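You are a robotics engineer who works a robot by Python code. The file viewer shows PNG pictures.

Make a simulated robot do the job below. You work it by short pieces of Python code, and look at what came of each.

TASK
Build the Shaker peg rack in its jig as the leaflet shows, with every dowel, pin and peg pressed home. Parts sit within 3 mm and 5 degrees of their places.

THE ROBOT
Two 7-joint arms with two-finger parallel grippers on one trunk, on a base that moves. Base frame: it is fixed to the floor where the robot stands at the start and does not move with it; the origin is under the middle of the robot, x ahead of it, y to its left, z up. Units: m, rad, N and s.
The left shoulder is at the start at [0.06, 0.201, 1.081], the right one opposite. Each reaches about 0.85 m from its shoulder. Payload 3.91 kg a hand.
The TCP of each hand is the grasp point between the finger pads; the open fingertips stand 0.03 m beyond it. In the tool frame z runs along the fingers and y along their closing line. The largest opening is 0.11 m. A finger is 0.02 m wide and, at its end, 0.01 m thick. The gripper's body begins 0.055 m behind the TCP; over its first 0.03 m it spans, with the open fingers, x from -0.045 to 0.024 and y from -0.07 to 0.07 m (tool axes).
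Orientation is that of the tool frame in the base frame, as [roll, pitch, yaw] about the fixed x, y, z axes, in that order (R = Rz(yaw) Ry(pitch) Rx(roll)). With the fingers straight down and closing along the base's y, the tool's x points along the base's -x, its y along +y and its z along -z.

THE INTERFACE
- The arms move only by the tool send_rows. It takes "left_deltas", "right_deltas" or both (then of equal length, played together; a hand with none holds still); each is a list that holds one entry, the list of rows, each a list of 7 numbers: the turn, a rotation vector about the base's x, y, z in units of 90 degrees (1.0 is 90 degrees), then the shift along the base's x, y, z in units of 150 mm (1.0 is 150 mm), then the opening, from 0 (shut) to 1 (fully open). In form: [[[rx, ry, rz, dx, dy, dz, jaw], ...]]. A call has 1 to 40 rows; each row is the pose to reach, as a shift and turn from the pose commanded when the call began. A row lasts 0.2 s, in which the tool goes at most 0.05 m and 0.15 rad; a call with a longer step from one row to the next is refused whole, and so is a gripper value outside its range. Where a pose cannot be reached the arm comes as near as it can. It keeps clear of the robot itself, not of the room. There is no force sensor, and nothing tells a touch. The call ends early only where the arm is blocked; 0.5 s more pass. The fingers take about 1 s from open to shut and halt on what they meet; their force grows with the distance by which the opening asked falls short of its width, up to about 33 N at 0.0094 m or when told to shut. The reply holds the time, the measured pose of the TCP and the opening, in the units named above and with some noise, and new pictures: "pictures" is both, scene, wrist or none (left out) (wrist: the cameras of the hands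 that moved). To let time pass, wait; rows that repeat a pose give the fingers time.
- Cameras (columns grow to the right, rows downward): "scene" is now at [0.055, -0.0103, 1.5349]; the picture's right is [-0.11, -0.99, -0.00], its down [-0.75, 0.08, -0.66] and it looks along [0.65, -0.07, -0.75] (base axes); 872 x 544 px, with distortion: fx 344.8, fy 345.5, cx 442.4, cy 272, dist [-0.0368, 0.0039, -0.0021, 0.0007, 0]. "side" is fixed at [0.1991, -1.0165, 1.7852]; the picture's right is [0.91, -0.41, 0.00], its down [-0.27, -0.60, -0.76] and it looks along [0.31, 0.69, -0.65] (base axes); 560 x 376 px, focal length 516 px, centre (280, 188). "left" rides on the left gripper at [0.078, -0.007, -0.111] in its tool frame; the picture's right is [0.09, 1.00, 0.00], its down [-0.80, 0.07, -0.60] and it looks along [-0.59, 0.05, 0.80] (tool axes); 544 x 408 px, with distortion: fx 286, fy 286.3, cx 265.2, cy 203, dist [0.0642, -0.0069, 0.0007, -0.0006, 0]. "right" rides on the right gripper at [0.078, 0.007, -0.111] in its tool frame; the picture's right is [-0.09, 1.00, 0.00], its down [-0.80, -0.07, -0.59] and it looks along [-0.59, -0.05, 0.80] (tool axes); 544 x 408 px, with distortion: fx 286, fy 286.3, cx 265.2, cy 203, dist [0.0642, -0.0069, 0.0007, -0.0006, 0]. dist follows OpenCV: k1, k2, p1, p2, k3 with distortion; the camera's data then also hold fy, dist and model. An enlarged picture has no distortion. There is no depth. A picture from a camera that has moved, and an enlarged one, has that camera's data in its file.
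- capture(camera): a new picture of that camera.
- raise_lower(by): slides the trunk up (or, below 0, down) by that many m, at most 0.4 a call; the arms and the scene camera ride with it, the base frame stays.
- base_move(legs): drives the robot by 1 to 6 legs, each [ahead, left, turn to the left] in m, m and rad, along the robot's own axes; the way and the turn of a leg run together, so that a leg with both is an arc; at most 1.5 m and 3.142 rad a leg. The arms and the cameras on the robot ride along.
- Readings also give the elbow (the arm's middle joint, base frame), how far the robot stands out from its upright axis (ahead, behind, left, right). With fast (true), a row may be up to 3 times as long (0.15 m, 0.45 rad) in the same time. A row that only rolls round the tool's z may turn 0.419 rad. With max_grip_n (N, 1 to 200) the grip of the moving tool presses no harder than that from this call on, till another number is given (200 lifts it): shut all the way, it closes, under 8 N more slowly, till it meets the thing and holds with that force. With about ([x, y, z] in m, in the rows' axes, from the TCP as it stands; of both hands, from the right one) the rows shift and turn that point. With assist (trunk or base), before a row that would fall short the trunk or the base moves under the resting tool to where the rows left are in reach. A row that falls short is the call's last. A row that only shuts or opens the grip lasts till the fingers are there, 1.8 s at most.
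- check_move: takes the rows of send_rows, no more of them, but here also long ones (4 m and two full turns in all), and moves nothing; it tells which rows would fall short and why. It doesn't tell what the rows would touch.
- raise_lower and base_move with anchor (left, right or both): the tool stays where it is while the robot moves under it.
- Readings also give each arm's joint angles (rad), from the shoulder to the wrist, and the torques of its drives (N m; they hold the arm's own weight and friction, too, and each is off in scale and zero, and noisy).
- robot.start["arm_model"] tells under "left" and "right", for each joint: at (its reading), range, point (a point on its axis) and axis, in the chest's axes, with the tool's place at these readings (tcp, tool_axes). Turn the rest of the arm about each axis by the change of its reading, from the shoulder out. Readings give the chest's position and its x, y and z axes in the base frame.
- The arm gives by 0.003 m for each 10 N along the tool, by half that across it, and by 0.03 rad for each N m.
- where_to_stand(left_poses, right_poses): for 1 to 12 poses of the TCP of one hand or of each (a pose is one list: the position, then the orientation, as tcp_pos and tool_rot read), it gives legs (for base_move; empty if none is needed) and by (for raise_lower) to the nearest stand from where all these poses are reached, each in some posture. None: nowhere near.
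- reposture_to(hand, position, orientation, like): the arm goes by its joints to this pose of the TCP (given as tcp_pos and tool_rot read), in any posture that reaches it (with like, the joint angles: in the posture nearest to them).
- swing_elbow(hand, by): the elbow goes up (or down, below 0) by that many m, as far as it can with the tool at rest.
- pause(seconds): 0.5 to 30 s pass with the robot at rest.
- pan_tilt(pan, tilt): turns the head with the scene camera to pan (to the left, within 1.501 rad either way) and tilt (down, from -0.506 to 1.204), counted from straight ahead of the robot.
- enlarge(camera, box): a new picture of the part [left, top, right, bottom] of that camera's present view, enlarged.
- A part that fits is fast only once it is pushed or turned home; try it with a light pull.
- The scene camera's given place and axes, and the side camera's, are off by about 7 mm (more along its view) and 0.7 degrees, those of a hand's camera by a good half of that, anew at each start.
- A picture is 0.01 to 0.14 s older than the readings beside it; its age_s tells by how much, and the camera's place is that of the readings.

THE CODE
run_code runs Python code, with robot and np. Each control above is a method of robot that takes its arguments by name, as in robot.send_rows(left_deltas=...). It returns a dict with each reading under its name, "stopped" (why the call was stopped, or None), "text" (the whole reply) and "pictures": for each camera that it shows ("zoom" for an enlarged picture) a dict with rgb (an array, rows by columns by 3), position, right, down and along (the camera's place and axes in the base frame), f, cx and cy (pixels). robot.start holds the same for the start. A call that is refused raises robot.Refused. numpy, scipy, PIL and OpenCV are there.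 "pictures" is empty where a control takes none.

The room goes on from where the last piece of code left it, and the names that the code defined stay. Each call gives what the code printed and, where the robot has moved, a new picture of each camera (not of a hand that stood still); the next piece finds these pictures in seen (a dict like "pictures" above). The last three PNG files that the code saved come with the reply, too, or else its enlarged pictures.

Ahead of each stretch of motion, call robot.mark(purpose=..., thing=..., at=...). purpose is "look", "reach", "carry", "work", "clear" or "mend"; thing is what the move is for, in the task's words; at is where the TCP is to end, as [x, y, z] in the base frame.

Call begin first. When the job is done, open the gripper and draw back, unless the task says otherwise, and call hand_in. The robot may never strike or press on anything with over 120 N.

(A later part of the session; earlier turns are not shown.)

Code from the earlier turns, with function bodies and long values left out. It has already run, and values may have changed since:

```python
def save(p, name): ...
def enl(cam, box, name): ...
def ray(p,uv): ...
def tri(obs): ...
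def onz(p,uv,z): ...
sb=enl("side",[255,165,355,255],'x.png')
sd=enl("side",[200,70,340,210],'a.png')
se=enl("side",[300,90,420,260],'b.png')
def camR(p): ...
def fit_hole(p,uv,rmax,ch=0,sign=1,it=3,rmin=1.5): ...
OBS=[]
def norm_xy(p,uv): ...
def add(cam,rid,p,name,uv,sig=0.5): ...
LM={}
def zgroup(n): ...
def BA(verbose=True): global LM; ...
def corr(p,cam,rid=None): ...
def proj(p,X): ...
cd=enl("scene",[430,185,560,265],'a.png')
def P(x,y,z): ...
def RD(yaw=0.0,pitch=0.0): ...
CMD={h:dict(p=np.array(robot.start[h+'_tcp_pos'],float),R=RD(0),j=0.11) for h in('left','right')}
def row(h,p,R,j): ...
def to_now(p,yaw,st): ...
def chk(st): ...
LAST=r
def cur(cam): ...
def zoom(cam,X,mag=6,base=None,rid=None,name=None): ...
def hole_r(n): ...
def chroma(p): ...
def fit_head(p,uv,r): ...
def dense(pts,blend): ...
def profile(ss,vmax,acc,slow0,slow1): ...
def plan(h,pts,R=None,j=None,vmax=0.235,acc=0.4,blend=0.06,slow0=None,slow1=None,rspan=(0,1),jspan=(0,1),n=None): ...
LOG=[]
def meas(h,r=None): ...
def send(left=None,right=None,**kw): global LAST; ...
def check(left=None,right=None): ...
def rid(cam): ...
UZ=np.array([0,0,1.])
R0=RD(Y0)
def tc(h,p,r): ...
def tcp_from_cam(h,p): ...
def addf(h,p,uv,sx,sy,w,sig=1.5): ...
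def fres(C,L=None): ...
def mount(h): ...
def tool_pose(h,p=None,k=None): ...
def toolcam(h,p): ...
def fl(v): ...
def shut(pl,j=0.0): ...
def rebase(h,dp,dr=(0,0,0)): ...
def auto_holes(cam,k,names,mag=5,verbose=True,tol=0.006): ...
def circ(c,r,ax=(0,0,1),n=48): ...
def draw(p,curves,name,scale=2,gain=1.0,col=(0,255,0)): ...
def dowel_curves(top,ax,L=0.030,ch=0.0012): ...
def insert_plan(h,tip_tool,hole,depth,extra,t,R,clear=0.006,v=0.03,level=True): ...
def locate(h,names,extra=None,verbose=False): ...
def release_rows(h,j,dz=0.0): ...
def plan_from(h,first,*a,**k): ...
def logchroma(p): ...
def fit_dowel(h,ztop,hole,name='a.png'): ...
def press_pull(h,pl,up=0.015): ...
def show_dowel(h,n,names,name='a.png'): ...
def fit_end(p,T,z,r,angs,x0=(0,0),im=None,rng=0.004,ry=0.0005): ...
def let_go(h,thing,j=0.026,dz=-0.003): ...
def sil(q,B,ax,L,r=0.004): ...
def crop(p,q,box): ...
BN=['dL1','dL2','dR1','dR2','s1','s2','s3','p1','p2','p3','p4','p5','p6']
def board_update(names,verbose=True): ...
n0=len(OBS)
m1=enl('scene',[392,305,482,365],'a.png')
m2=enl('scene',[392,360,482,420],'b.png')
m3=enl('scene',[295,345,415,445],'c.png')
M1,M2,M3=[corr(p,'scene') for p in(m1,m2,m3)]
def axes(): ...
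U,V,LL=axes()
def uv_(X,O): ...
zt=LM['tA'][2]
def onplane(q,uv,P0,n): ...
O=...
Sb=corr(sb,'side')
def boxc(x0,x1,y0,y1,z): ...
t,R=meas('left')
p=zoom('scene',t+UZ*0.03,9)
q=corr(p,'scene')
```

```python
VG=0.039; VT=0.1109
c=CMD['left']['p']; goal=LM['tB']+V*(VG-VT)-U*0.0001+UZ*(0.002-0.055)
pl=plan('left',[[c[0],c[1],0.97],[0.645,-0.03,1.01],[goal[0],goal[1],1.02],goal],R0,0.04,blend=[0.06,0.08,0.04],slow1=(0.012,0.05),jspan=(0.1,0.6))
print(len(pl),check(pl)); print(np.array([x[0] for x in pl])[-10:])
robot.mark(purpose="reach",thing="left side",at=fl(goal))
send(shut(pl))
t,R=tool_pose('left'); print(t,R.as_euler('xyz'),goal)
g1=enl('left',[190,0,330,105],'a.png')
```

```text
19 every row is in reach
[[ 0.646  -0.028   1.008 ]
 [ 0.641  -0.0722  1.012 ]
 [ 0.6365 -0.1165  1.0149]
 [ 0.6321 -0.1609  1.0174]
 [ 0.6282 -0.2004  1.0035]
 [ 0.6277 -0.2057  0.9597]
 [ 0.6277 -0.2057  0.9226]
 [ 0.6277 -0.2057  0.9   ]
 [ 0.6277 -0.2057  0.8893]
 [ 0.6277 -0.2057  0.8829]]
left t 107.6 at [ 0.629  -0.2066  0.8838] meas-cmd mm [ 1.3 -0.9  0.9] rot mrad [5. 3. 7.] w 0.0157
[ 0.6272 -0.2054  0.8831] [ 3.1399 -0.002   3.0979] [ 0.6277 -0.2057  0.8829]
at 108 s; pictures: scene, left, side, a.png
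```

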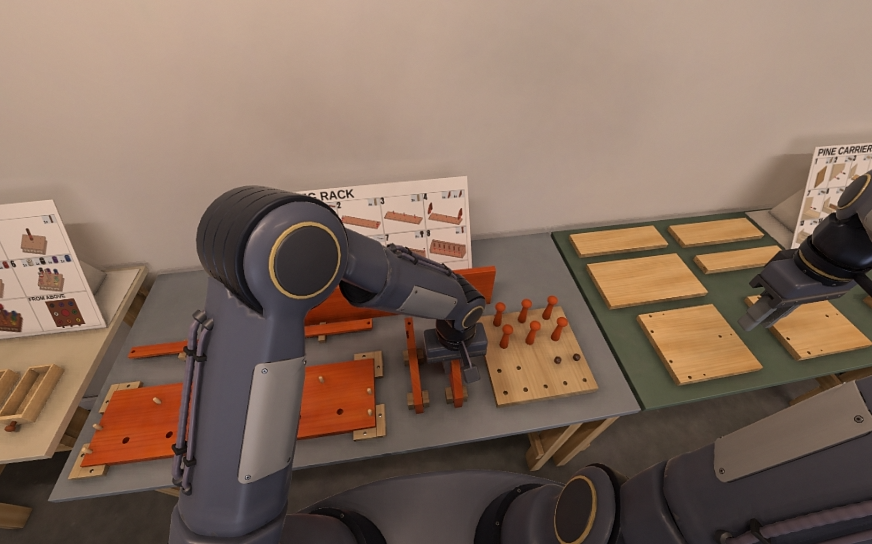

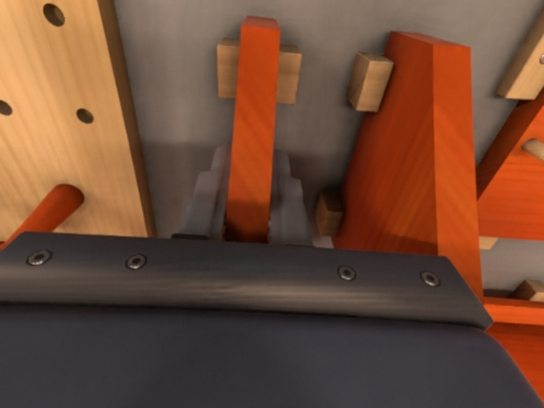

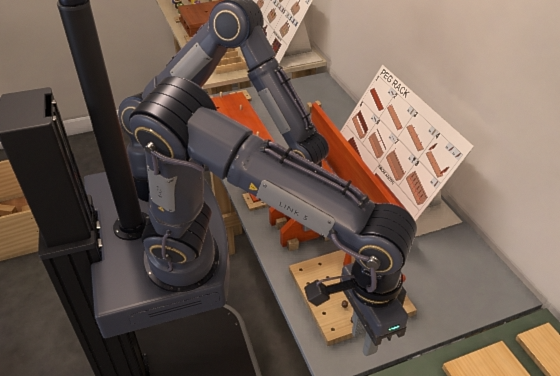

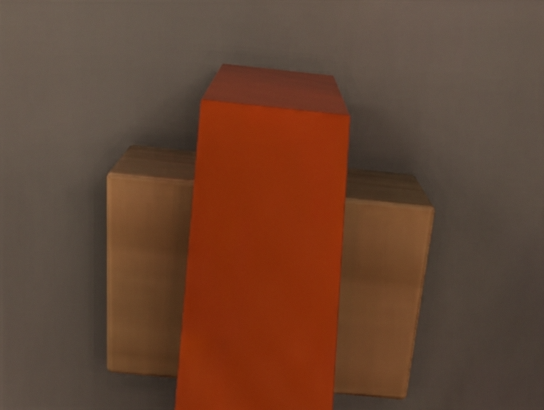

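```python
T=toolcam('left',g1)
for z in(0.024,0.026,0.028,0.030): a,b=onz(T,(202,99),z),onz(T,(349,115),z); print('top',z,a,b,np.linalg.norm(a-b))
for z in(0.076,0.078,0.080,0.082): a,b=onz(T,(223,65),z),onz(T,(334,76),z); print('bot',z,a,b,np.linalg.norm(a-b))
q=corr(g1,'left',rid('left'))
print('world nose bottom',uv_(onz(q,(278.5,70.5),0.805),LM['tB']))
p=enl('left',[370,20,500,118],'b.png'); q2=corr(p,'left',rid('left')); pA=p
board_update(['p1','p2','p6'])
p=zoom('scene',LM['tB']-V*0.1,8,name='c.png')
```

```text
top 0.024 [ 0.0646 -0.0075  0.024 ] [0.0645 0.0077 0.024 ] 0.015202543105423613
top 0.026 [ 0.0644 -0.0076  0.026 ] [0.0643 0.0078 0.026 ] 0.01542862285472449
top 0.028 [ 0.0642 -0.0077  0.028 ] [0.0642 0.0079 0.028 ] 0.01565470260402537
top 0.03 [ 0.064  -0.0078  0.03  ] [0.064  0.0081 0.03  ] 0.015880782353326246
bot 0.076 [ 0.064  -0.0076  0.076 ] [0.0641 0.0081 0.076 ] 0.015647675572070842
bot 0.078 [ 0.0639 -0.0077  0.078 ] [0.0639 0.0081 0.078 ] 0.015815489571051087
bot 0.08 [ 0.0637 -0.0077  0.08  ] [0.0638 0.0082 0.08  ] 0.015983303570031342
bot 0.082 [ 0.0636 -0.0078  0.082 ] [0.0637 0.0083 0.082 ] 0.016151117569011594
world nose bottom [   0.0854 -136.461  -130.9198]
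board from ['p1', 'p2', 'p6'] shift mm [-0.67  0.33] turn mrad 0.55
at 108 s; pictures: b.png, c.png
```

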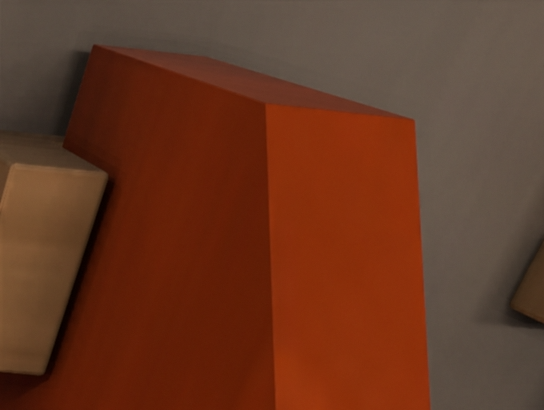

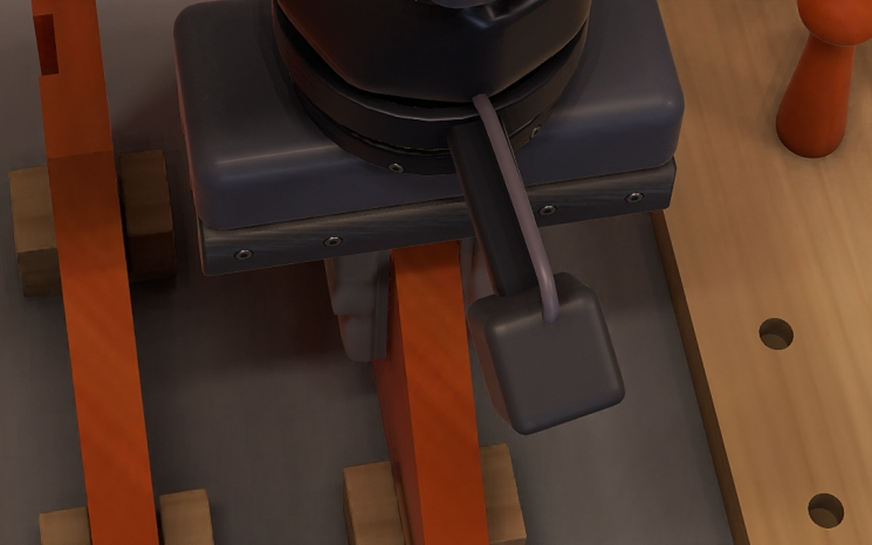

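```python
for a,b in[((94,44),(319.5,479)),((266,103),(311,397)),((415,120),(239.5,405))]:
    X,e=tri([(q2,a),(M2,b)]); print(uv_(X,LM['tA']).round(1),e,X)
HB=0.0785
holeB=np.array([0.0640-0.0253,0.0002,HB])
c=CMD['left']['p']; hov=LM['dL1']+V*holeB[0]+UZ*(0.018+0.009+HB)
pl=plan('left',[[c[0],c[1],1.055],[0.635,-0.03,1.05],[hov[0],hov[1],0.99],hov],R0,blend=[0.04,0.1,0.05],slow0=(0.02,0.07),slow1=(0.01,0.05))
print(len(pl),check(pl)); print(np.array([x[0] for x in pl])[3:12])
robot.mark(purpose="carry",thing="left side",at=fl(hov))
send(pl)
t,R=locate('left',['p1','p2'],verbose=True)
g1=enl('left',[190,0,330,105],'a.png')
```

```text
[  -7.8 -136.5 -129.7] [0.0002, 0.0002] [ 0.5668 -0.1303  0.8062]
[  -8.  -136.6  -79.9] [0.0003, 0.0003] [ 0.5668 -0.1305  0.856 ]
[   7.4 -136.4  -79.1] [0.0005, 0.0005] [ 0.5677 -0.1152  0.8568]
25 every row is in reach
[[ 0.6277 -0.2057  0.9618]
 [ 0.6277 -0.2057  1.0068]
 [ 0.6283 -0.192   1.0477]
 [ 0.6301 -0.1481  1.0534]
 [ 0.632  -0.1031  1.052 ]
 [ 0.6336 -0.058   1.0499]
 [ 0.6351 -0.013   1.0468]
 [ 0.6364  0.0319  1.0429]
 [ 0.6376  0.0768  1.0383]]
left t 113.1 at [0.6495 0.5176 0.923 ] meas-cmd mm [ 1.3  1.2 -0.6] rot mrad [3. 3. 7.] w 0.0157
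left p1 off mm [0.1 1. ] dia 12.76 0.16 0.99 True
left p2 off mm [0.2 1.7] dia 12.73 0.2 0.99 True
left44 ['p1', 'p2'] fix [-0.2  0.5 -1.3  0.1 -1.7 -0.2] res 0.4 tcp [0.6493 0.518  0.9234] [ 3.1401 -0.0026  3.0981]
at 113 s; pictures: scene, left, side, a.png
```

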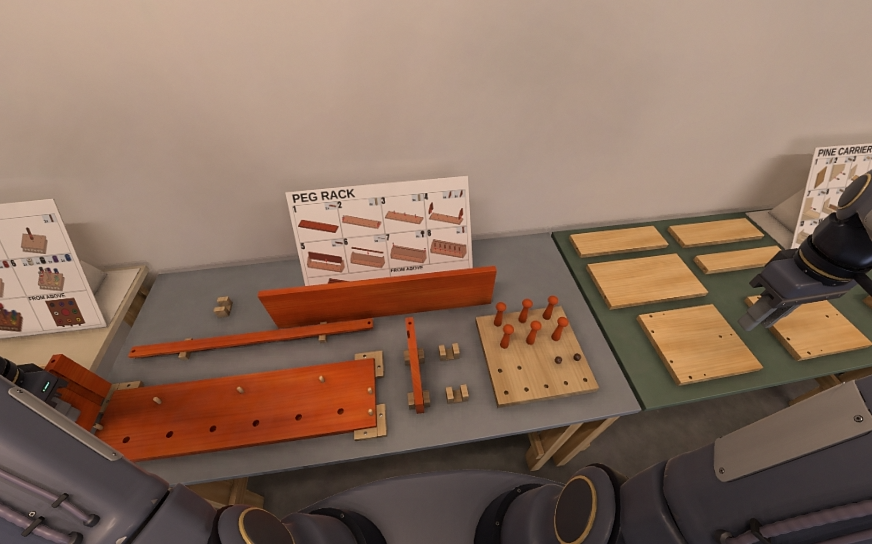

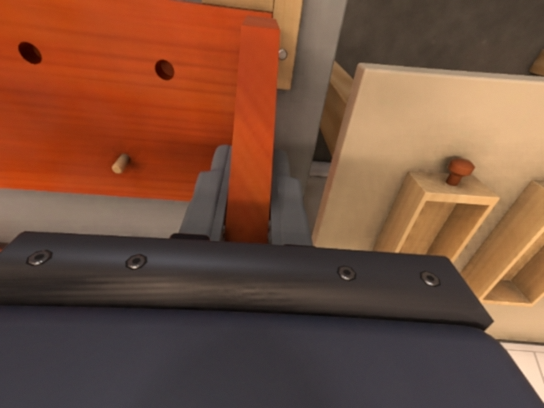

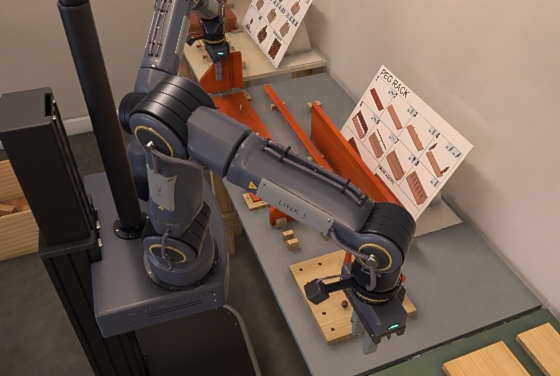

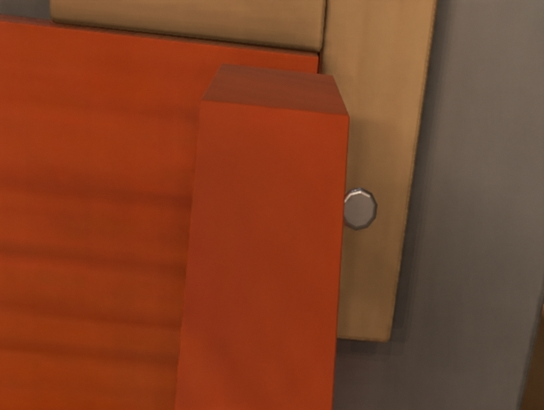

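```python
q=corr(g1,'left',rid('left')); print('board corner',uv_(onz(q,(318,54),LM['dL1'][2]),LM['dL1']), uv_(onz(q,(60,23),LM['dL1'][2]),LM['dL1']))
HB=0.0775; holeB=np.array([0.0640-0.0254,0.0002,HB])
def seat_plan(h,pt_tool,target,Rgoal,t,R,start,extra,v=0.03):
    c=CMD[h]; dR=Rgoal*R.inv(); d=target-(t+Rgoal.apply(pt_tool)); print('to go mm',(d*1000).round(1),'turn mrad',(dR.as_rotvec()*1000).round(1))
    return plan(h,[c['p']+d+UZ*(start+0.003),c['p']+d-UZ*extra],dR*c['R'],vmax=0.05,acc=0.2,blend=0.002,slow1=(start+extra+0.003,v),rspan=(0,0.25))
YB=np.arctan2(V[1],V[0]); RB=RD(YB)
pl=seat_plan('left',holeB,LM['dL1'],RB,t,R,0.018,0.006,v=0.025)
print(np.array([x[0] for x in pl]))
robot.mark(purpose="work",thing="left side, onto its dowels",at=fl(LM['dL1']+V*holeB[0]+UZ*HB))
r=send(pl); print(r['left_joint torques'],LOG[-2]['left_joint torques'])
t,R=locate('left',['p1','p2'])
g1=enl('left',[190,0,330,105],'a.png'); p=zoom('scene',LM['dL2']+UZ*0.03+V*0.02,8,name='b.png'); p=zoom('side',LM['dL2']+UZ*0.03+V*0.02,8,name='c.png')
```

```text
board corner [  7.8439 -25.3458   0.    ] [-33.5098 -25.5395   0.    ]
to go mm [ -1.2  -1.8 -27.8] turn mrad [-1.6 -2.5 -6.7]
[[0.6477 0.5156 0.9205]
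 [0.647  0.5146 0.9151]
 [0.647  0.5146 0.9106]
 [0.647  0.5146 0.9061]
 [0.647  0.5146 0.9016]
 [0.647  0.5146 0.8972]
 [0.647  0.5146 0.8927]
 [0.647  0.5146 0.8897]]
left t 114.9 at [0.6481 0.5147 0.8956] meas-cmd mm [1.1 0.1 5.9] rot mrad [5. 3. 1.] w 0.0157
[-0.93, -11.81, 0.16, -1.83, 0.1, 0.19, -0.15] [-3.9, -19.05, -0.14, -5.75, -0.07, 0.16, -0.06]
left45 ['p1'] fix [-1.3  0.  -0.5  0.2 -1.3 -0.5] res 0.2 tcp [0.6484 0.5159 0.8962] [ 3.1386 -0.0025  3.089 ]
at 115 s; pictures: scene, left, side, a.png, b.png, c.png
```

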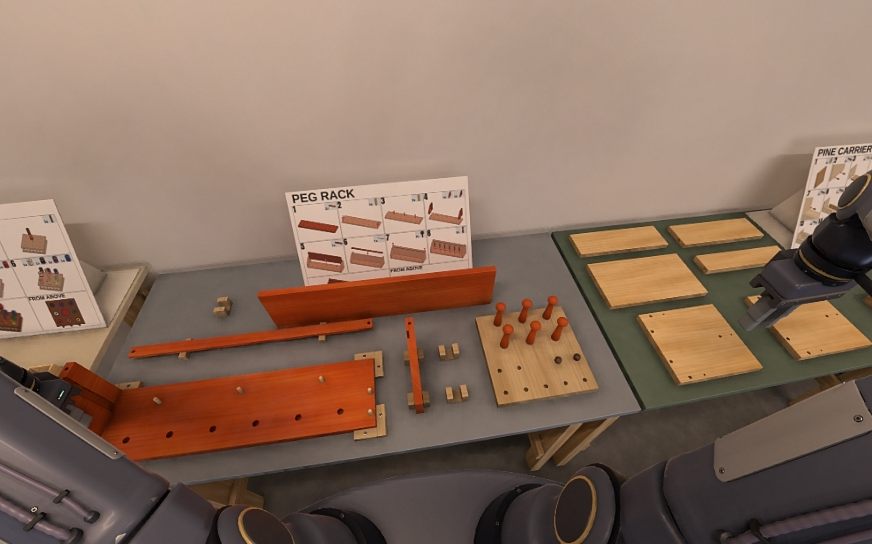

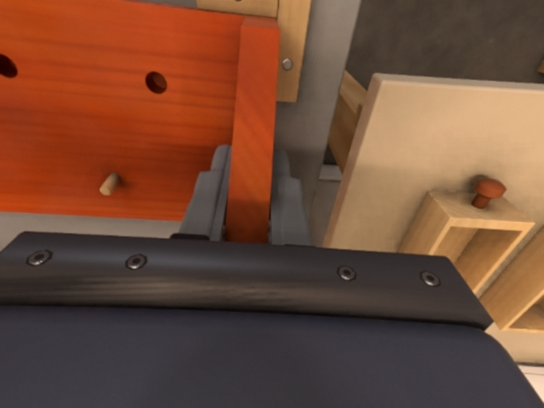

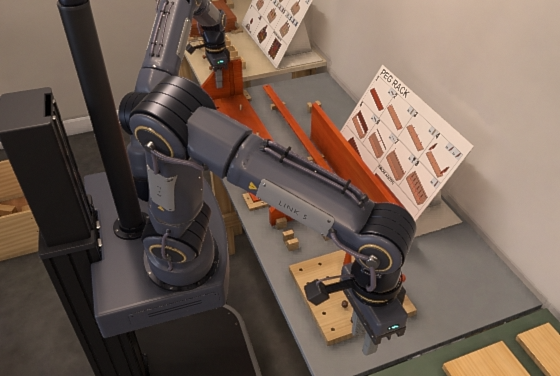

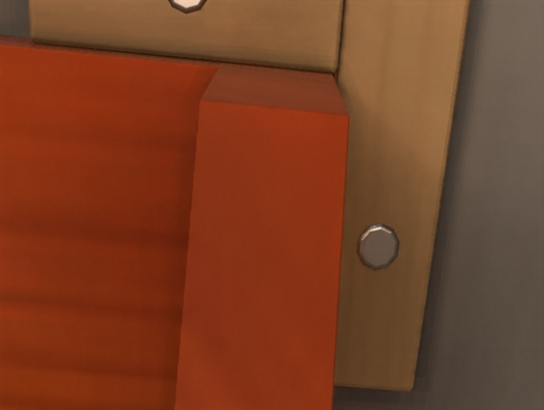

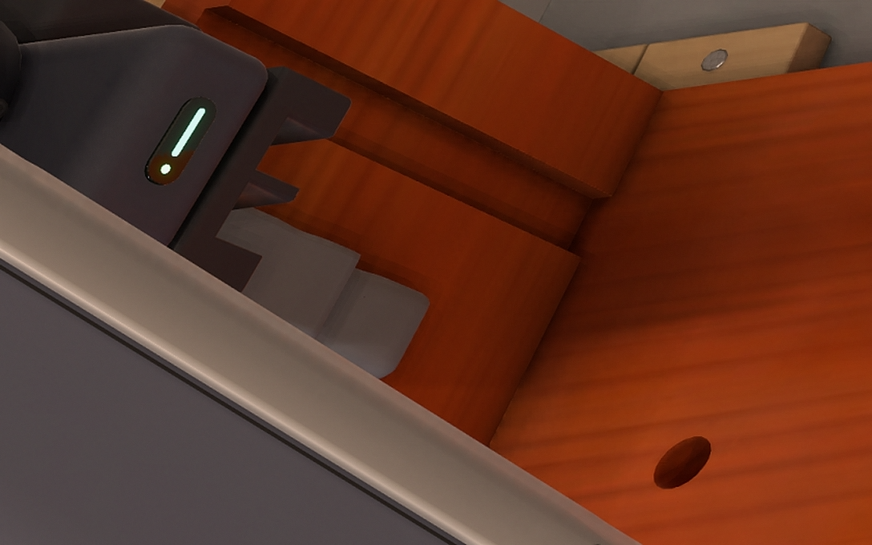

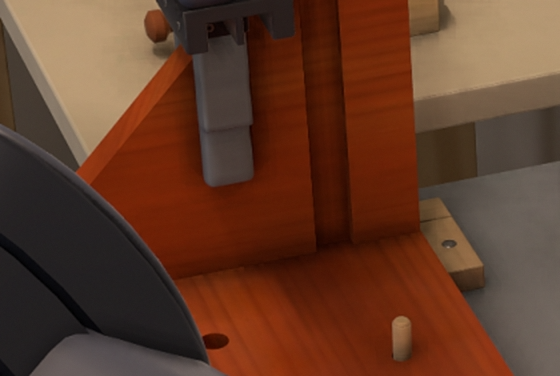

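```python
c=CMD['left']['p']
pl=plan('left',[c-UZ*0.009],vmax=0.025)
robot.mark(purpose="work",thing="left side, pressed home",at=fl(LM['dL1']+V*holeB[0]+UZ*HB))
r=send(pl); print(r['left_joint torques'])
g0=enl('left',[190,0,330,105],'a.png'); t,R=locate('left',['p1'])
c=CMD['left']['p']; zn=(t[2]+LAST['left_tcp_pos'][2])/2
robot.mark(purpose="work",thing="left side, light pull",at=fl([c[0],c[1],zn]))
r=send(plan('left',[[c[0],c[1],zn+0.005]],vmax=0.05)); print(r['left_joint torques'])
t,R=locate('left',['p1'])
g1=enl('left',[190,0,330,105],'b.png'); p=zoom('side',LM['dL2']+UZ*0.01+V*0.02,12,name='c.png')
```

```text
left t 115.8 at [0.6481 0.5145 0.8954] meas-cmd mm [ 1.1 -0.1 14.7] rot mrad [7. 1. 4.] w 0.0158
[0.0, -3.18, 0.91, 2.88, 0.24, 0.01, -0.09]
left46 ['p1'] fix [-1.   0.5 -0.2 -0.3 -0.8 -0.5] res 0.1 tcp [0.6483 0.5154 0.8956] [3.1347 0.0032 3.0882]
left t 116.9 at [0.6482 0.5145 0.8996] meas-cmd mm [ 1.2 -0.1 -0.9] rot mrad [ 3. -3.  1.] w 0.0157
[-3.07, -18.42, 0.15, -5.52, 0.05, 0.61, -0.1]
left47 ['p1'] fix [-1.1 -0.4 -0.6  0.6 -1.1 -0.2] res 0.1 tcp [0.6483 0.5158 0.9003] [3.1414 0.0037 3.088 ]
at 117 s; pictures: scene, left, side, a.png, b.png, c.png
```

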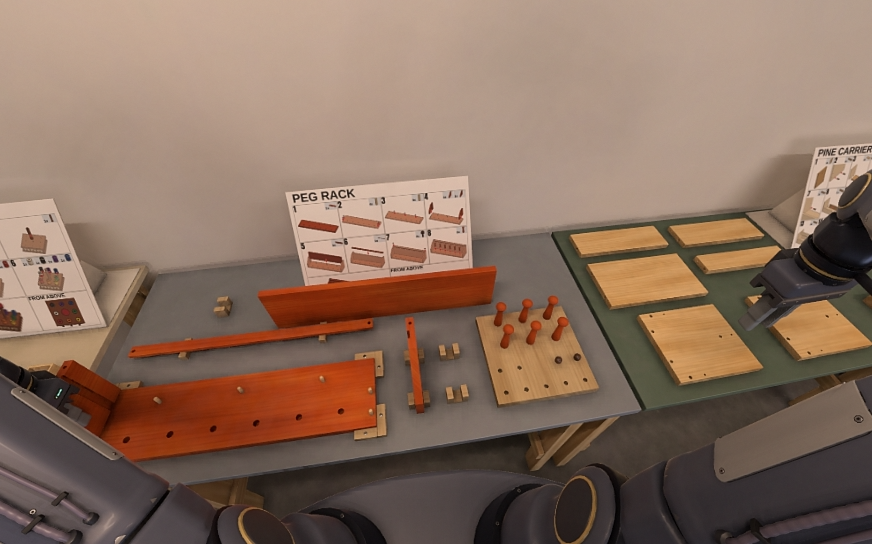

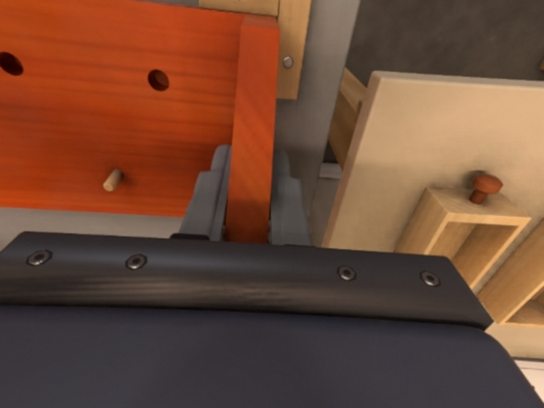

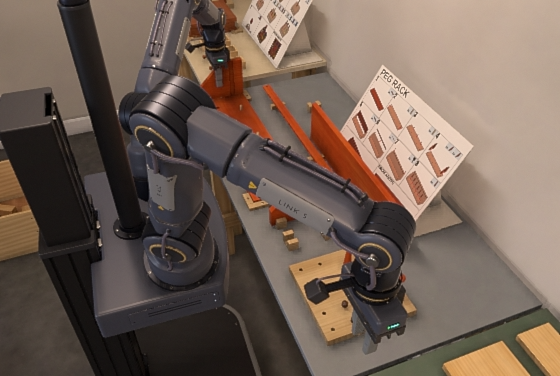

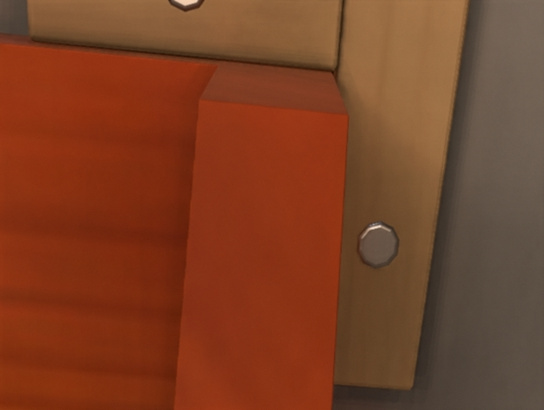

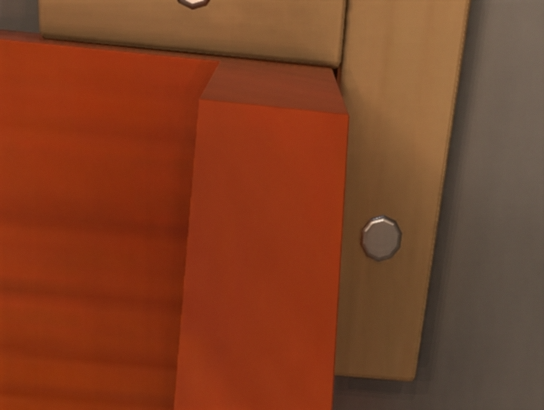

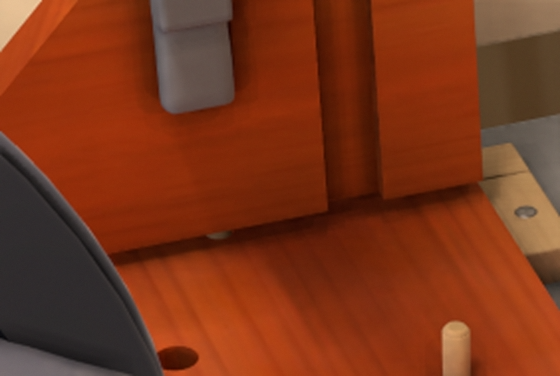

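```python
c=CMD['right']['p']; goal=LM['tA']+V*(VG-VT)-U*0.0002+UZ*(0.002-0.055)
pr=plan('right',[[0.60,-0.3,1.04],[goal[0],goal[1],1.02],goal],RB,0.04,blend=[0.1,0.045],slow1=(0.012,0.05),jspan=(0.1,0.6))
print(len(pr),check(None,pr)); print(np.array([x[0] for x in pr])[-8:])
robot.mark(purpose="reach",thing="right side",at=fl(goal))
send(None,shut(pr))
t,R=tool_pose('right'); print(t,R.as_euler('xyz'),goal)
g1=enl('right',[190,0,330,105],'a.png')
```

```text
19 every row is in reach
[[ 0.6159 -0.2128  1.03  ]
 [ 0.6239 -0.1691  1.0249]
 [ 0.6306 -0.1324  1.0035]
 [ 0.6318 -0.126   0.9599]
 [ 0.6318 -0.126   0.9227]
 [ 0.6318 -0.126   0.9   ]
 [ 0.6318 -0.126   0.8893]
 [ 0.6318 -0.126   0.8829]]
right t 121.7 at [ 0.6322 -0.1242  0.8841] meas-cmd mm [0.4 1.8 1.2] rot mrad [-11.  -0.  -2.] w 0.0158
[ 0.6299 -0.1246  0.8841] [-3.1305  0.      3.0872] [ 0.6318 -0.126   0.8829]
at 122 s; pictures: scene, right, side, a.png
```

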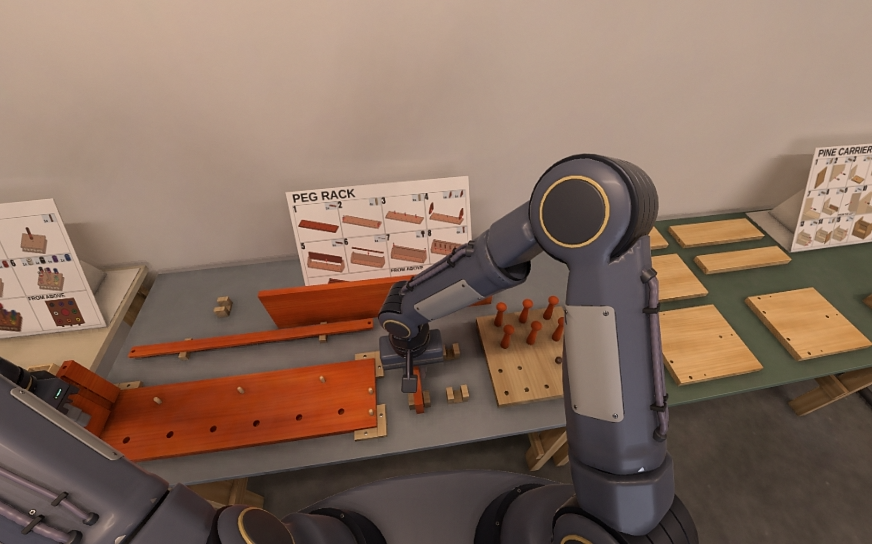

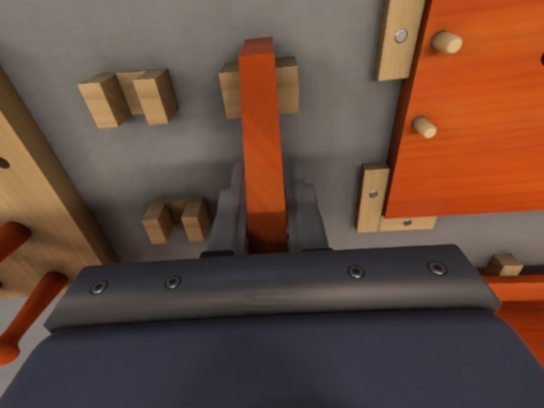

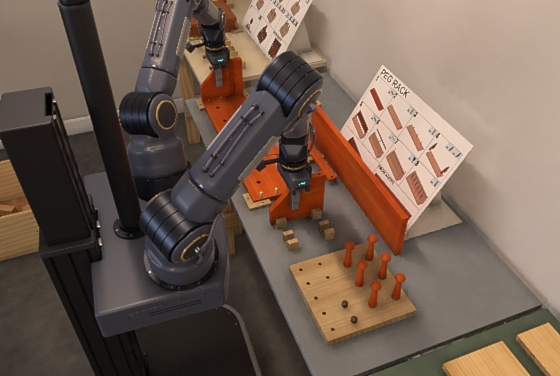

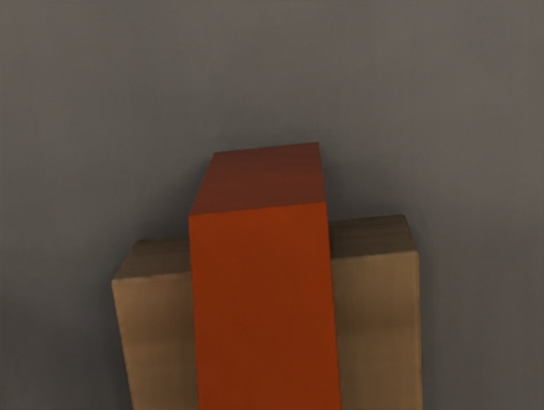

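```python
T=toolcam('right',g1); HA=0.8838-0.8058
a,b=onz(T,(191,216),HA-0.05),onz(T,(326,202),HA-0.05); print('top',a,b,np.linalg.norm(a-b))
a,b=onz(T,(215,153),HA),onz(T,(319,143),HA); print('bot',a,b,np.linalg.norm(a-b))
holeA=(a+b)/2-[0.0254,0,0]; print(holeA)
c=CMD['right']['p']; hov=LM['dR1']+V*holeA[0]+UZ*(0.018+0.009+HA)
pr=plan('right',[[c[0],c[1],0.945],[hov[0],hov[1],0.945],hov],RB,blend=[0.022,0.02],vmax=0.15,slow0=(0.02,0.07))
print(len(pr),check(None,pr)); print(np.array([x[0] for x in pr]))
robot.mark(purpose="carry",thing="right side",at=fl(hov))
send(None,pr)
t,R=locate('right',['p6','p5'],verbose=True)
g1=enl('right',[190,0,330,105],'a.png')
```

```text
top [ 0.063  -0.0079  0.028 ] [0.063  0.0077 0.028 ] 0.015566806707606677
bot [ 0.0628 -0.0079  0.078 ] [0.0627 0.0078 0.078 ] 0.015716237048374652
[ 0.0374 -0.0001  0.078 ]
9 every row is in reach
[[ 0.6318 -0.126   0.8892]
 [ 0.6318 -0.126   0.9017]
 [ 0.6318 -0.126   0.9193]
 [ 0.6306 -0.1166  0.9423]
 [ 0.6274 -0.0905  0.945 ]
 [ 0.6241 -0.064   0.945 ]
 [ 0.6209 -0.0377  0.9437]
 [ 0.6196 -0.027   0.9294]
 [ 0.6196 -0.0267  0.9231]]
right t 124.6 at [ 0.6197 -0.025   0.9255] meas-cmd mm [0.1 1.7 2.4] rot mrad [-3. -1. -3.] w 0.0158
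right p6 off mm [ 0.7 -1.4] dia 12.82 0.16 1.0 True
right p5 off mm [ 0.8 -1.7] dia 12.82 0.19 1.0 True
right49 ['p6', 'p5'] fix [ 0.8 -0.4 -0.9  0.7  1.7 -0.4] res 0.2 tcp [ 0.6201 -0.0252  0.9262] [-3.1405 -0.0016  3.0876]
at 125 s; pictures: scene, right, side, a.png
```

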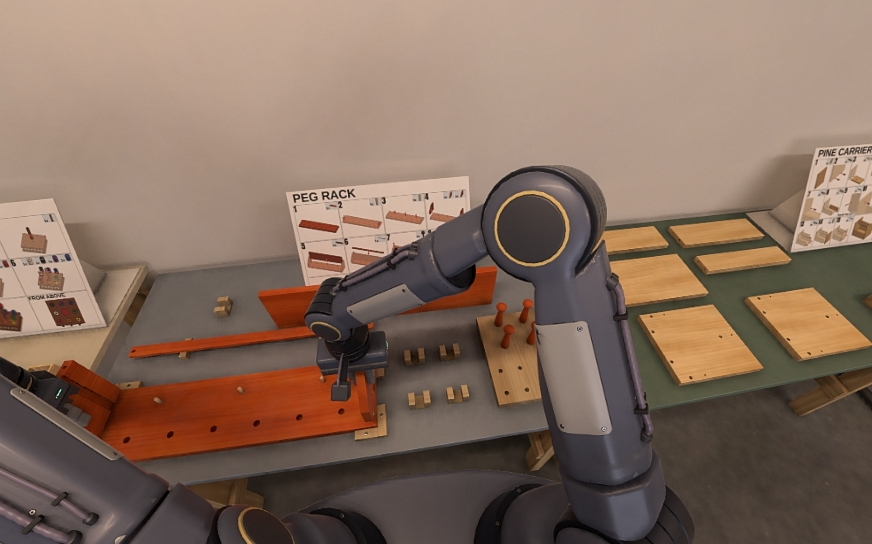

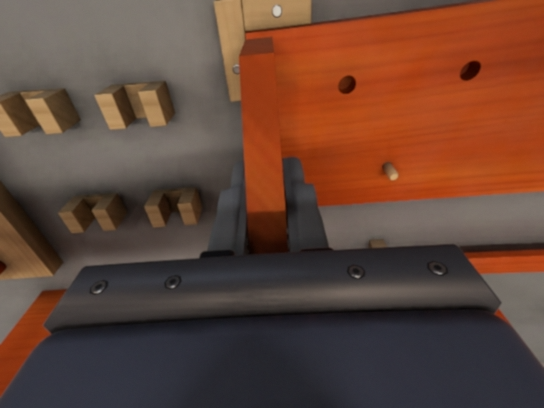

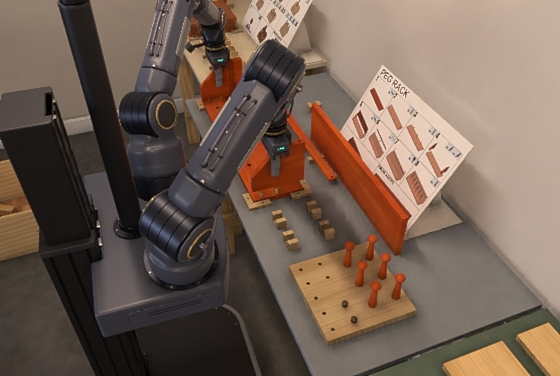

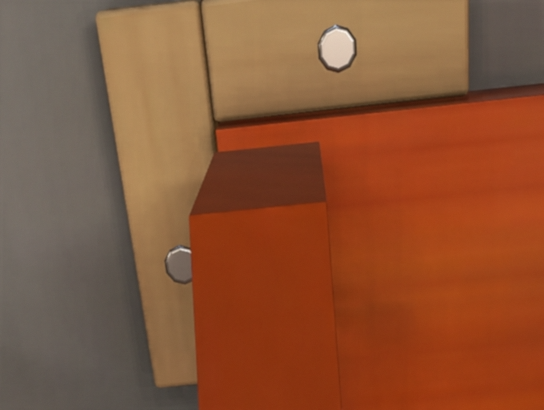

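```python
q=corr(g1,'right',rid('right')); print('board corner',uv_(onz(q,(216.5,128),LM['dR1'][2]),LM['dR1']), uv_(onz(q,(540,97),LM['dR1'][2]),LM['dR1']))
pr=seat_plan('right',holeA,LM['dR1'],RB,t,R,0.018,0.018,v=0.025)
robot.mark(purpose="work",thing="right side, pressed onto its dowels",at=fl(LM['dR1']+V*holeA[0]+UZ*HA))
r=send(None,pr); print(r['right_joint torques'],LOG[-2]['right_joint torques'])
t,R=locate('right',['p6','p5'])
g1=enl('right',[190,0,330,105],'a.png'); p=zoom('side',LM['dR2']+UZ*0.01,7,name='b.png')
```

```text
board corner [ -7.7263 -25.1269   0.    ] [ 47.6131 -24.6034   0.    ]
to go mm [ -0.6  -1.4 -30.1] turn mrad [ 1.  -1.7  3.8]
right t 126.8 at [ 0.621  -0.027   0.8922] meas-cmd mm [ 2.   1.2 17.2] rot mrad [-5. -7.  2.] w 0.0159
[-2.37, 3.19, -0.75, 1.33, 0.3, -1.97, 0.31] [-3.73, -15.16, 2.72, -4.71, 0.0, -0.03, 0.09]
right50 ['p6', 'p5'] fix [ 0.7  0.8 -0.3 -0.6  1.   0.1] res 0.2 tcp [ 0.6199 -0.0262  0.8938] [-3.1403  0.0093  3.0974]
at 127 s; pictures: scene, right, side, a.png, b.png
```

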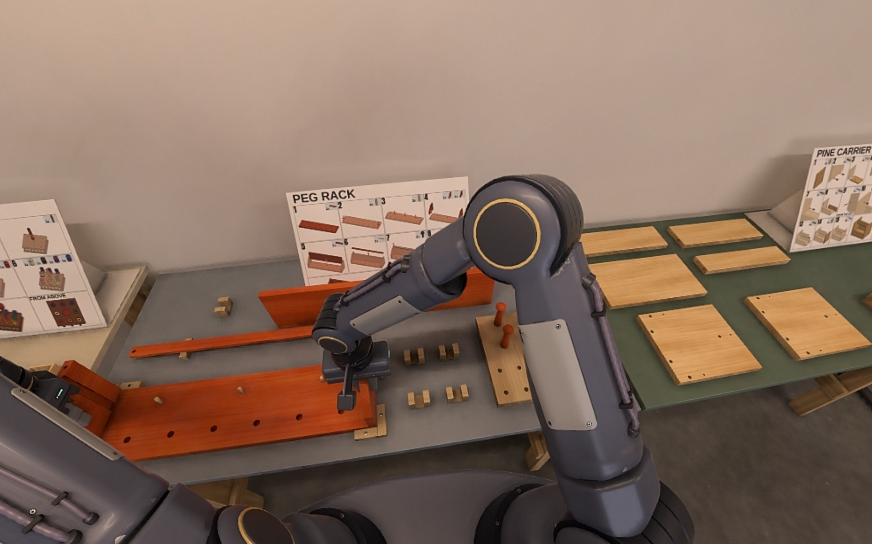

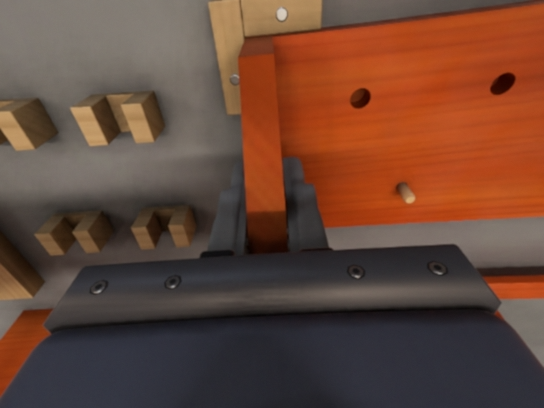

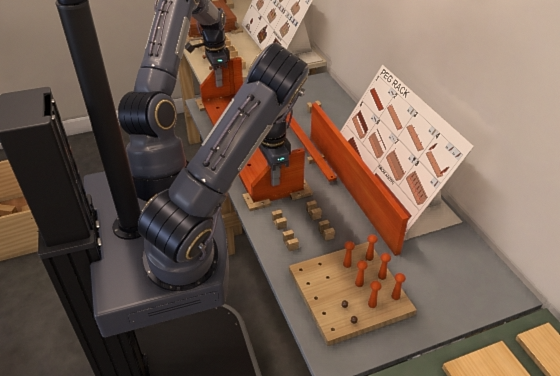

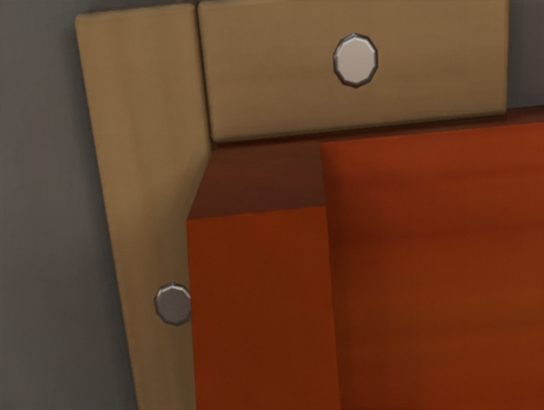

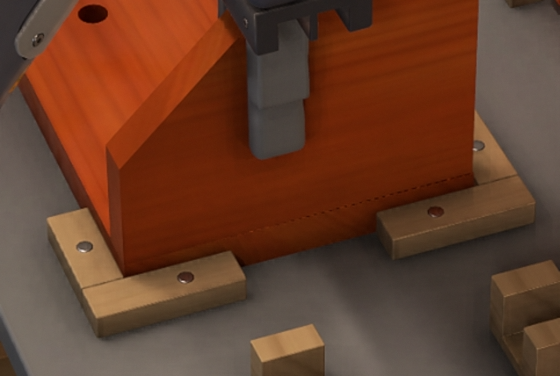

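```python
c=CMD['right']['p']
robot.mark(purpose="work",thing="right side, light pull",at=fl([c[0],c[1],0.894]))
r=send(None,plan('right',[[c[0],c[1],0.8955]],vmax=0.05)); print(r['right_joint torques'])
t,R=locate('right',['p6','p5'])
p=zoom('side',LM['dR2']+UZ*0.01,7,name='b.png')
```

```text
right t 127.8 at [ 0.6201 -0.0273  0.8967] meas-cmd mm [1.1 0.9 1.2] rot mrad [-5. -3. -0.] w 0.0159
[-4.58, -15.56, 2.77, -4.17, 0.05, 0.0, 0.12]
right51 ['p6', 'p5'] fix [ 1.1  1.1  0.2 -1.1  0.9  0.4] res 0.2 tcp [ 0.62   -0.0264  0.8966] [-3.1392  0.0057  3.0956]
at 128 s; pictures: scene, right, side, b.png
```

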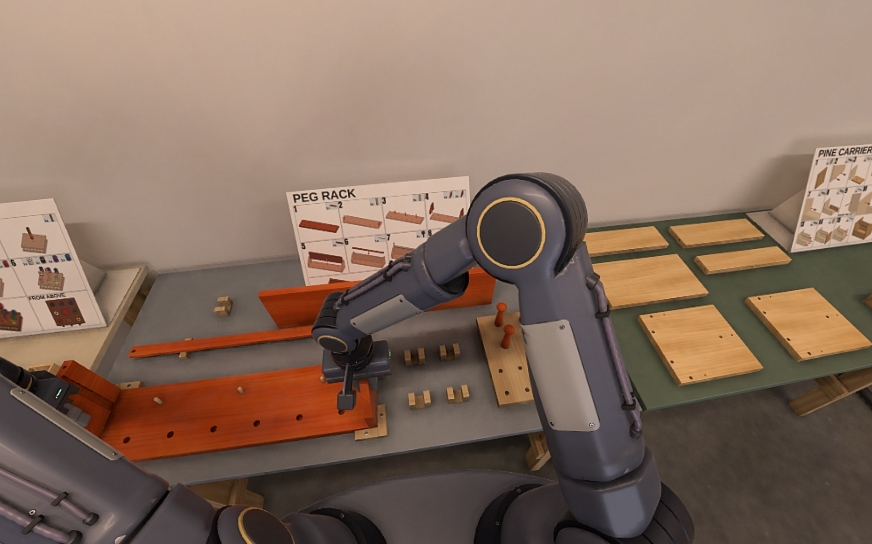

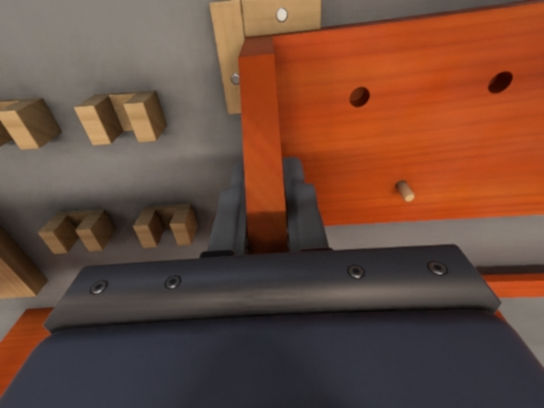

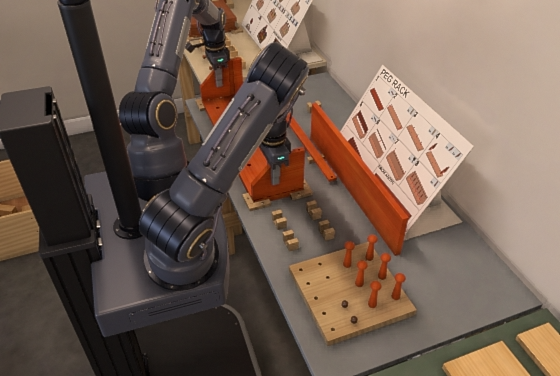

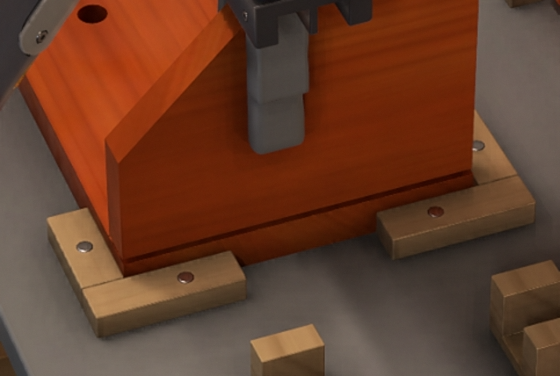

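```python
cl,cr=CMD['left']['p'],CMD['right']['p']
pl=plan('left',[[cl[0],cl[1],0.8885]],vmax=0.04); pr=plan('right',[[cr[0],cr[1],0.8855]],vmax=0.04)
robot.mark(purpose="work",thing="both sides, pressed flush",at=fl([cl[0],cl[1],0.8954]))
send(pl,pr)
robot.mark(purpose="clear",thing="both sides",at=fl([cl[0],cl[1],0.8954]))
pl=plan('left',[[cl[0],cl[1],0.895]],n=1); pr=plan('right',[[cr[0],cr[1],0.8915]],n=1)
send(shut(pl,0.04),shut(pr,0.04))
Cd=corr(cd,'scene','scene0'); Se=corr(se,'side'); Sd=corr(sd,'side'); C0=corr(robot.start['pictures']['scene'],'scene','scene0'); S0=corr(robot.start['pictures']['side'],'side')
for nm,a,b in[('top right back',(677,104),(390,282)),('top right front',(683,126),(376,287)),('bottom right front',(630,353),(357,366))]: print(nm,tri([(Cd,a),(Se,b)]))
print('leaflet top left',tri([(C0,(366,129)),(S0,(383,65))]),'top right',tri([(C0,(514,125)),(S0,(474,145))]))
print('leaflet bottom right', onz(Se,(381,329),0.80))
p=zoom('side',LM['dR2']+UZ*0.01,7,name='a.png'); p=zoom('side',LM['dL2']+UZ*0.01+V*0.02,12,name='b.png'); m4=enl('scene',[245,275,345,340],'c.png')
```

```text
left t 128.6 at [0.6483 0.5157 0.8946] meas-cmd mm [1.3 1.1 6.1] rot mrad [ 2. -1.  1.] w 0.0157
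right t 128.6 at [ 0.6204 -0.0277  0.8922] meas-cmd mm [1.4 0.5 6.7] rot mrad [-1. -8.  1.] w 0.0159
left t 130.3 at [0.6478 0.5127 0.8949] meas-cmd mm [ 0.8 -1.9 -0.1] rot mrad [-0. -0.  1.] w 0.0399
right t 130.3 at [ 0.6204 -0.0275  0.8923] meas-cmd mm [1.4 0.7 0.8] rot mrad [ 0. -4. -2.] w 0.0395
top right back (array([ 0.8266, -0.3483,  0.9288]), [0.001, 0.001])
top right front (array([ 0.8108, -0.3469,  0.928 ]), [0.0002, 0.0002])
bottom right front (array([ 0.8088, -0.3462,  0.802 ]), [0.0007, 0.0007])
leaflet top left (array([1.0213, 0.102 , 1.0634]), [0.0009, 0.0009]) top right (array([ 0.9962, -0.3192,  1.0674]), [0.0012, 0.0012])
leaflet bottom right [ 0.8683 -0.3077  0.8   ]
at 130 s; pictures: scene, right, left, side, a.png, b.png, c.png
```

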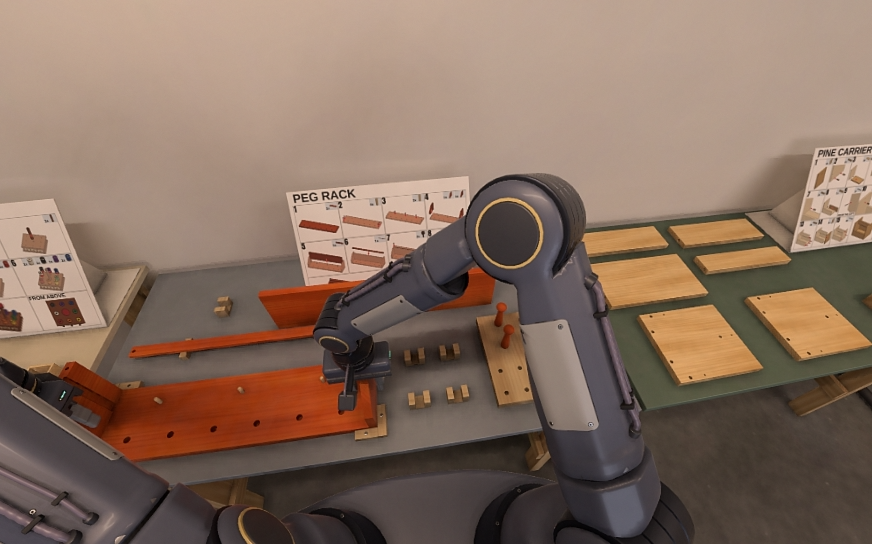

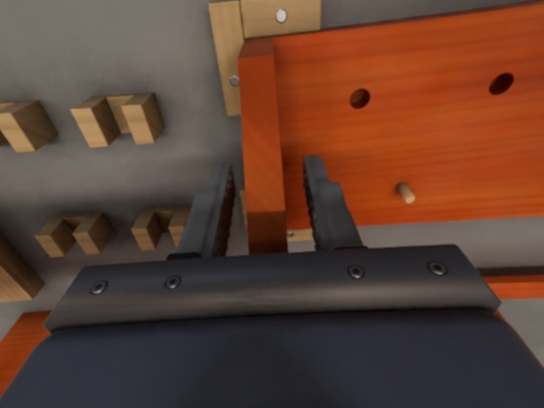

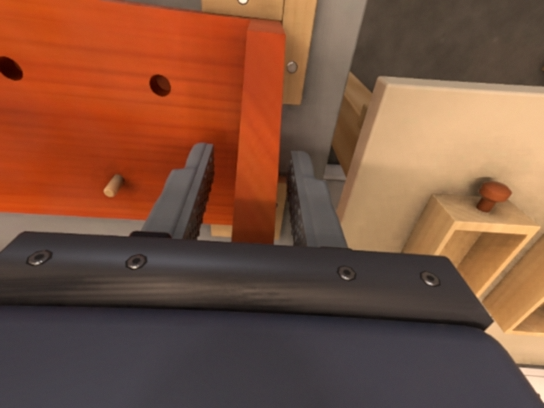

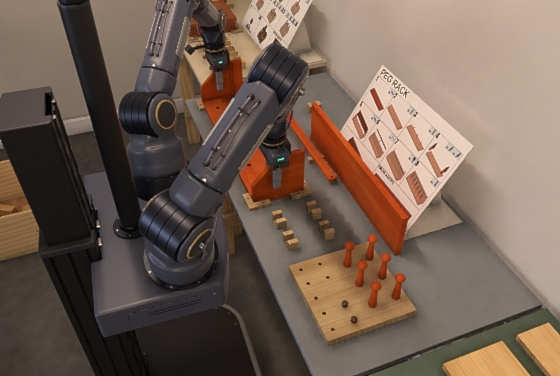

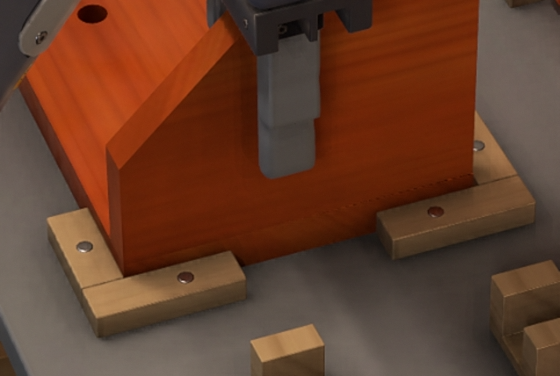

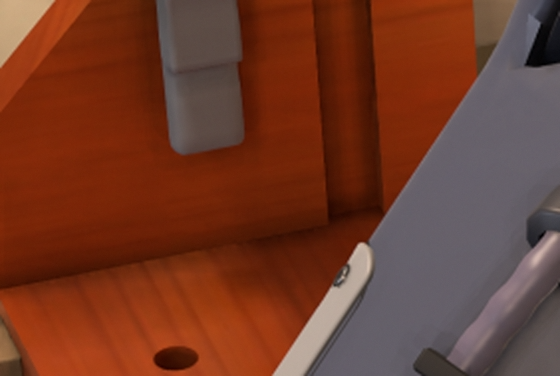

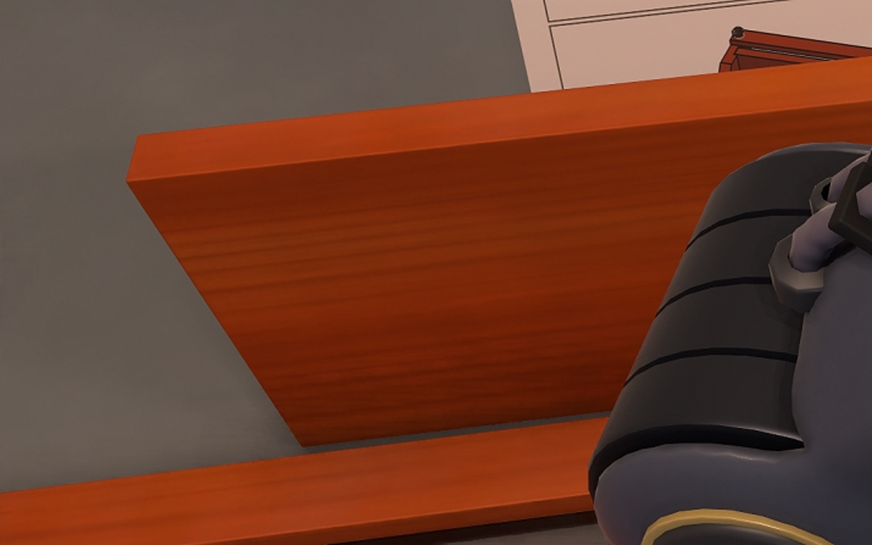

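```python
M4=corr(m4,'scene')
for zt_,zb_ in[(0.928,0.802),(0.930,0.802),(0.932,0.802)]:
    print(zt_,onz(M4,(127,182),zt_),onz(M4,(137,136),zt_),onz(M4,(303,446),zb_))
print('tri',tri([(M4,(127,182)),(Sd,(392,91))]))
m5=enl('scene',[440,255,520,315],'a.png'); s5=enl('side',[370,195,430,260],'b.png'); s6=enl('side',[295,90,345,140],'c.png')
```

```text
0.928 [0.8425 0.1885 0.928 ] [0.8581 0.1882 0.928 ] [0.8405 0.1871 0.802 ]
0.93 [0.8407 0.1875 0.93  ] [0.8563 0.1872 0.93  ] [0.8405 0.1871 0.802 ]
0.932 [0.839  0.1865 0.932 ] [0.8545 0.1861 0.932 ] [0.8405 0.1871 0.802 ]
tri (array([0.8407, 0.1876, 0.9296]), [0.0003, 0.0003])
at 130 s; pictures: a.png, b.png, c.png
```

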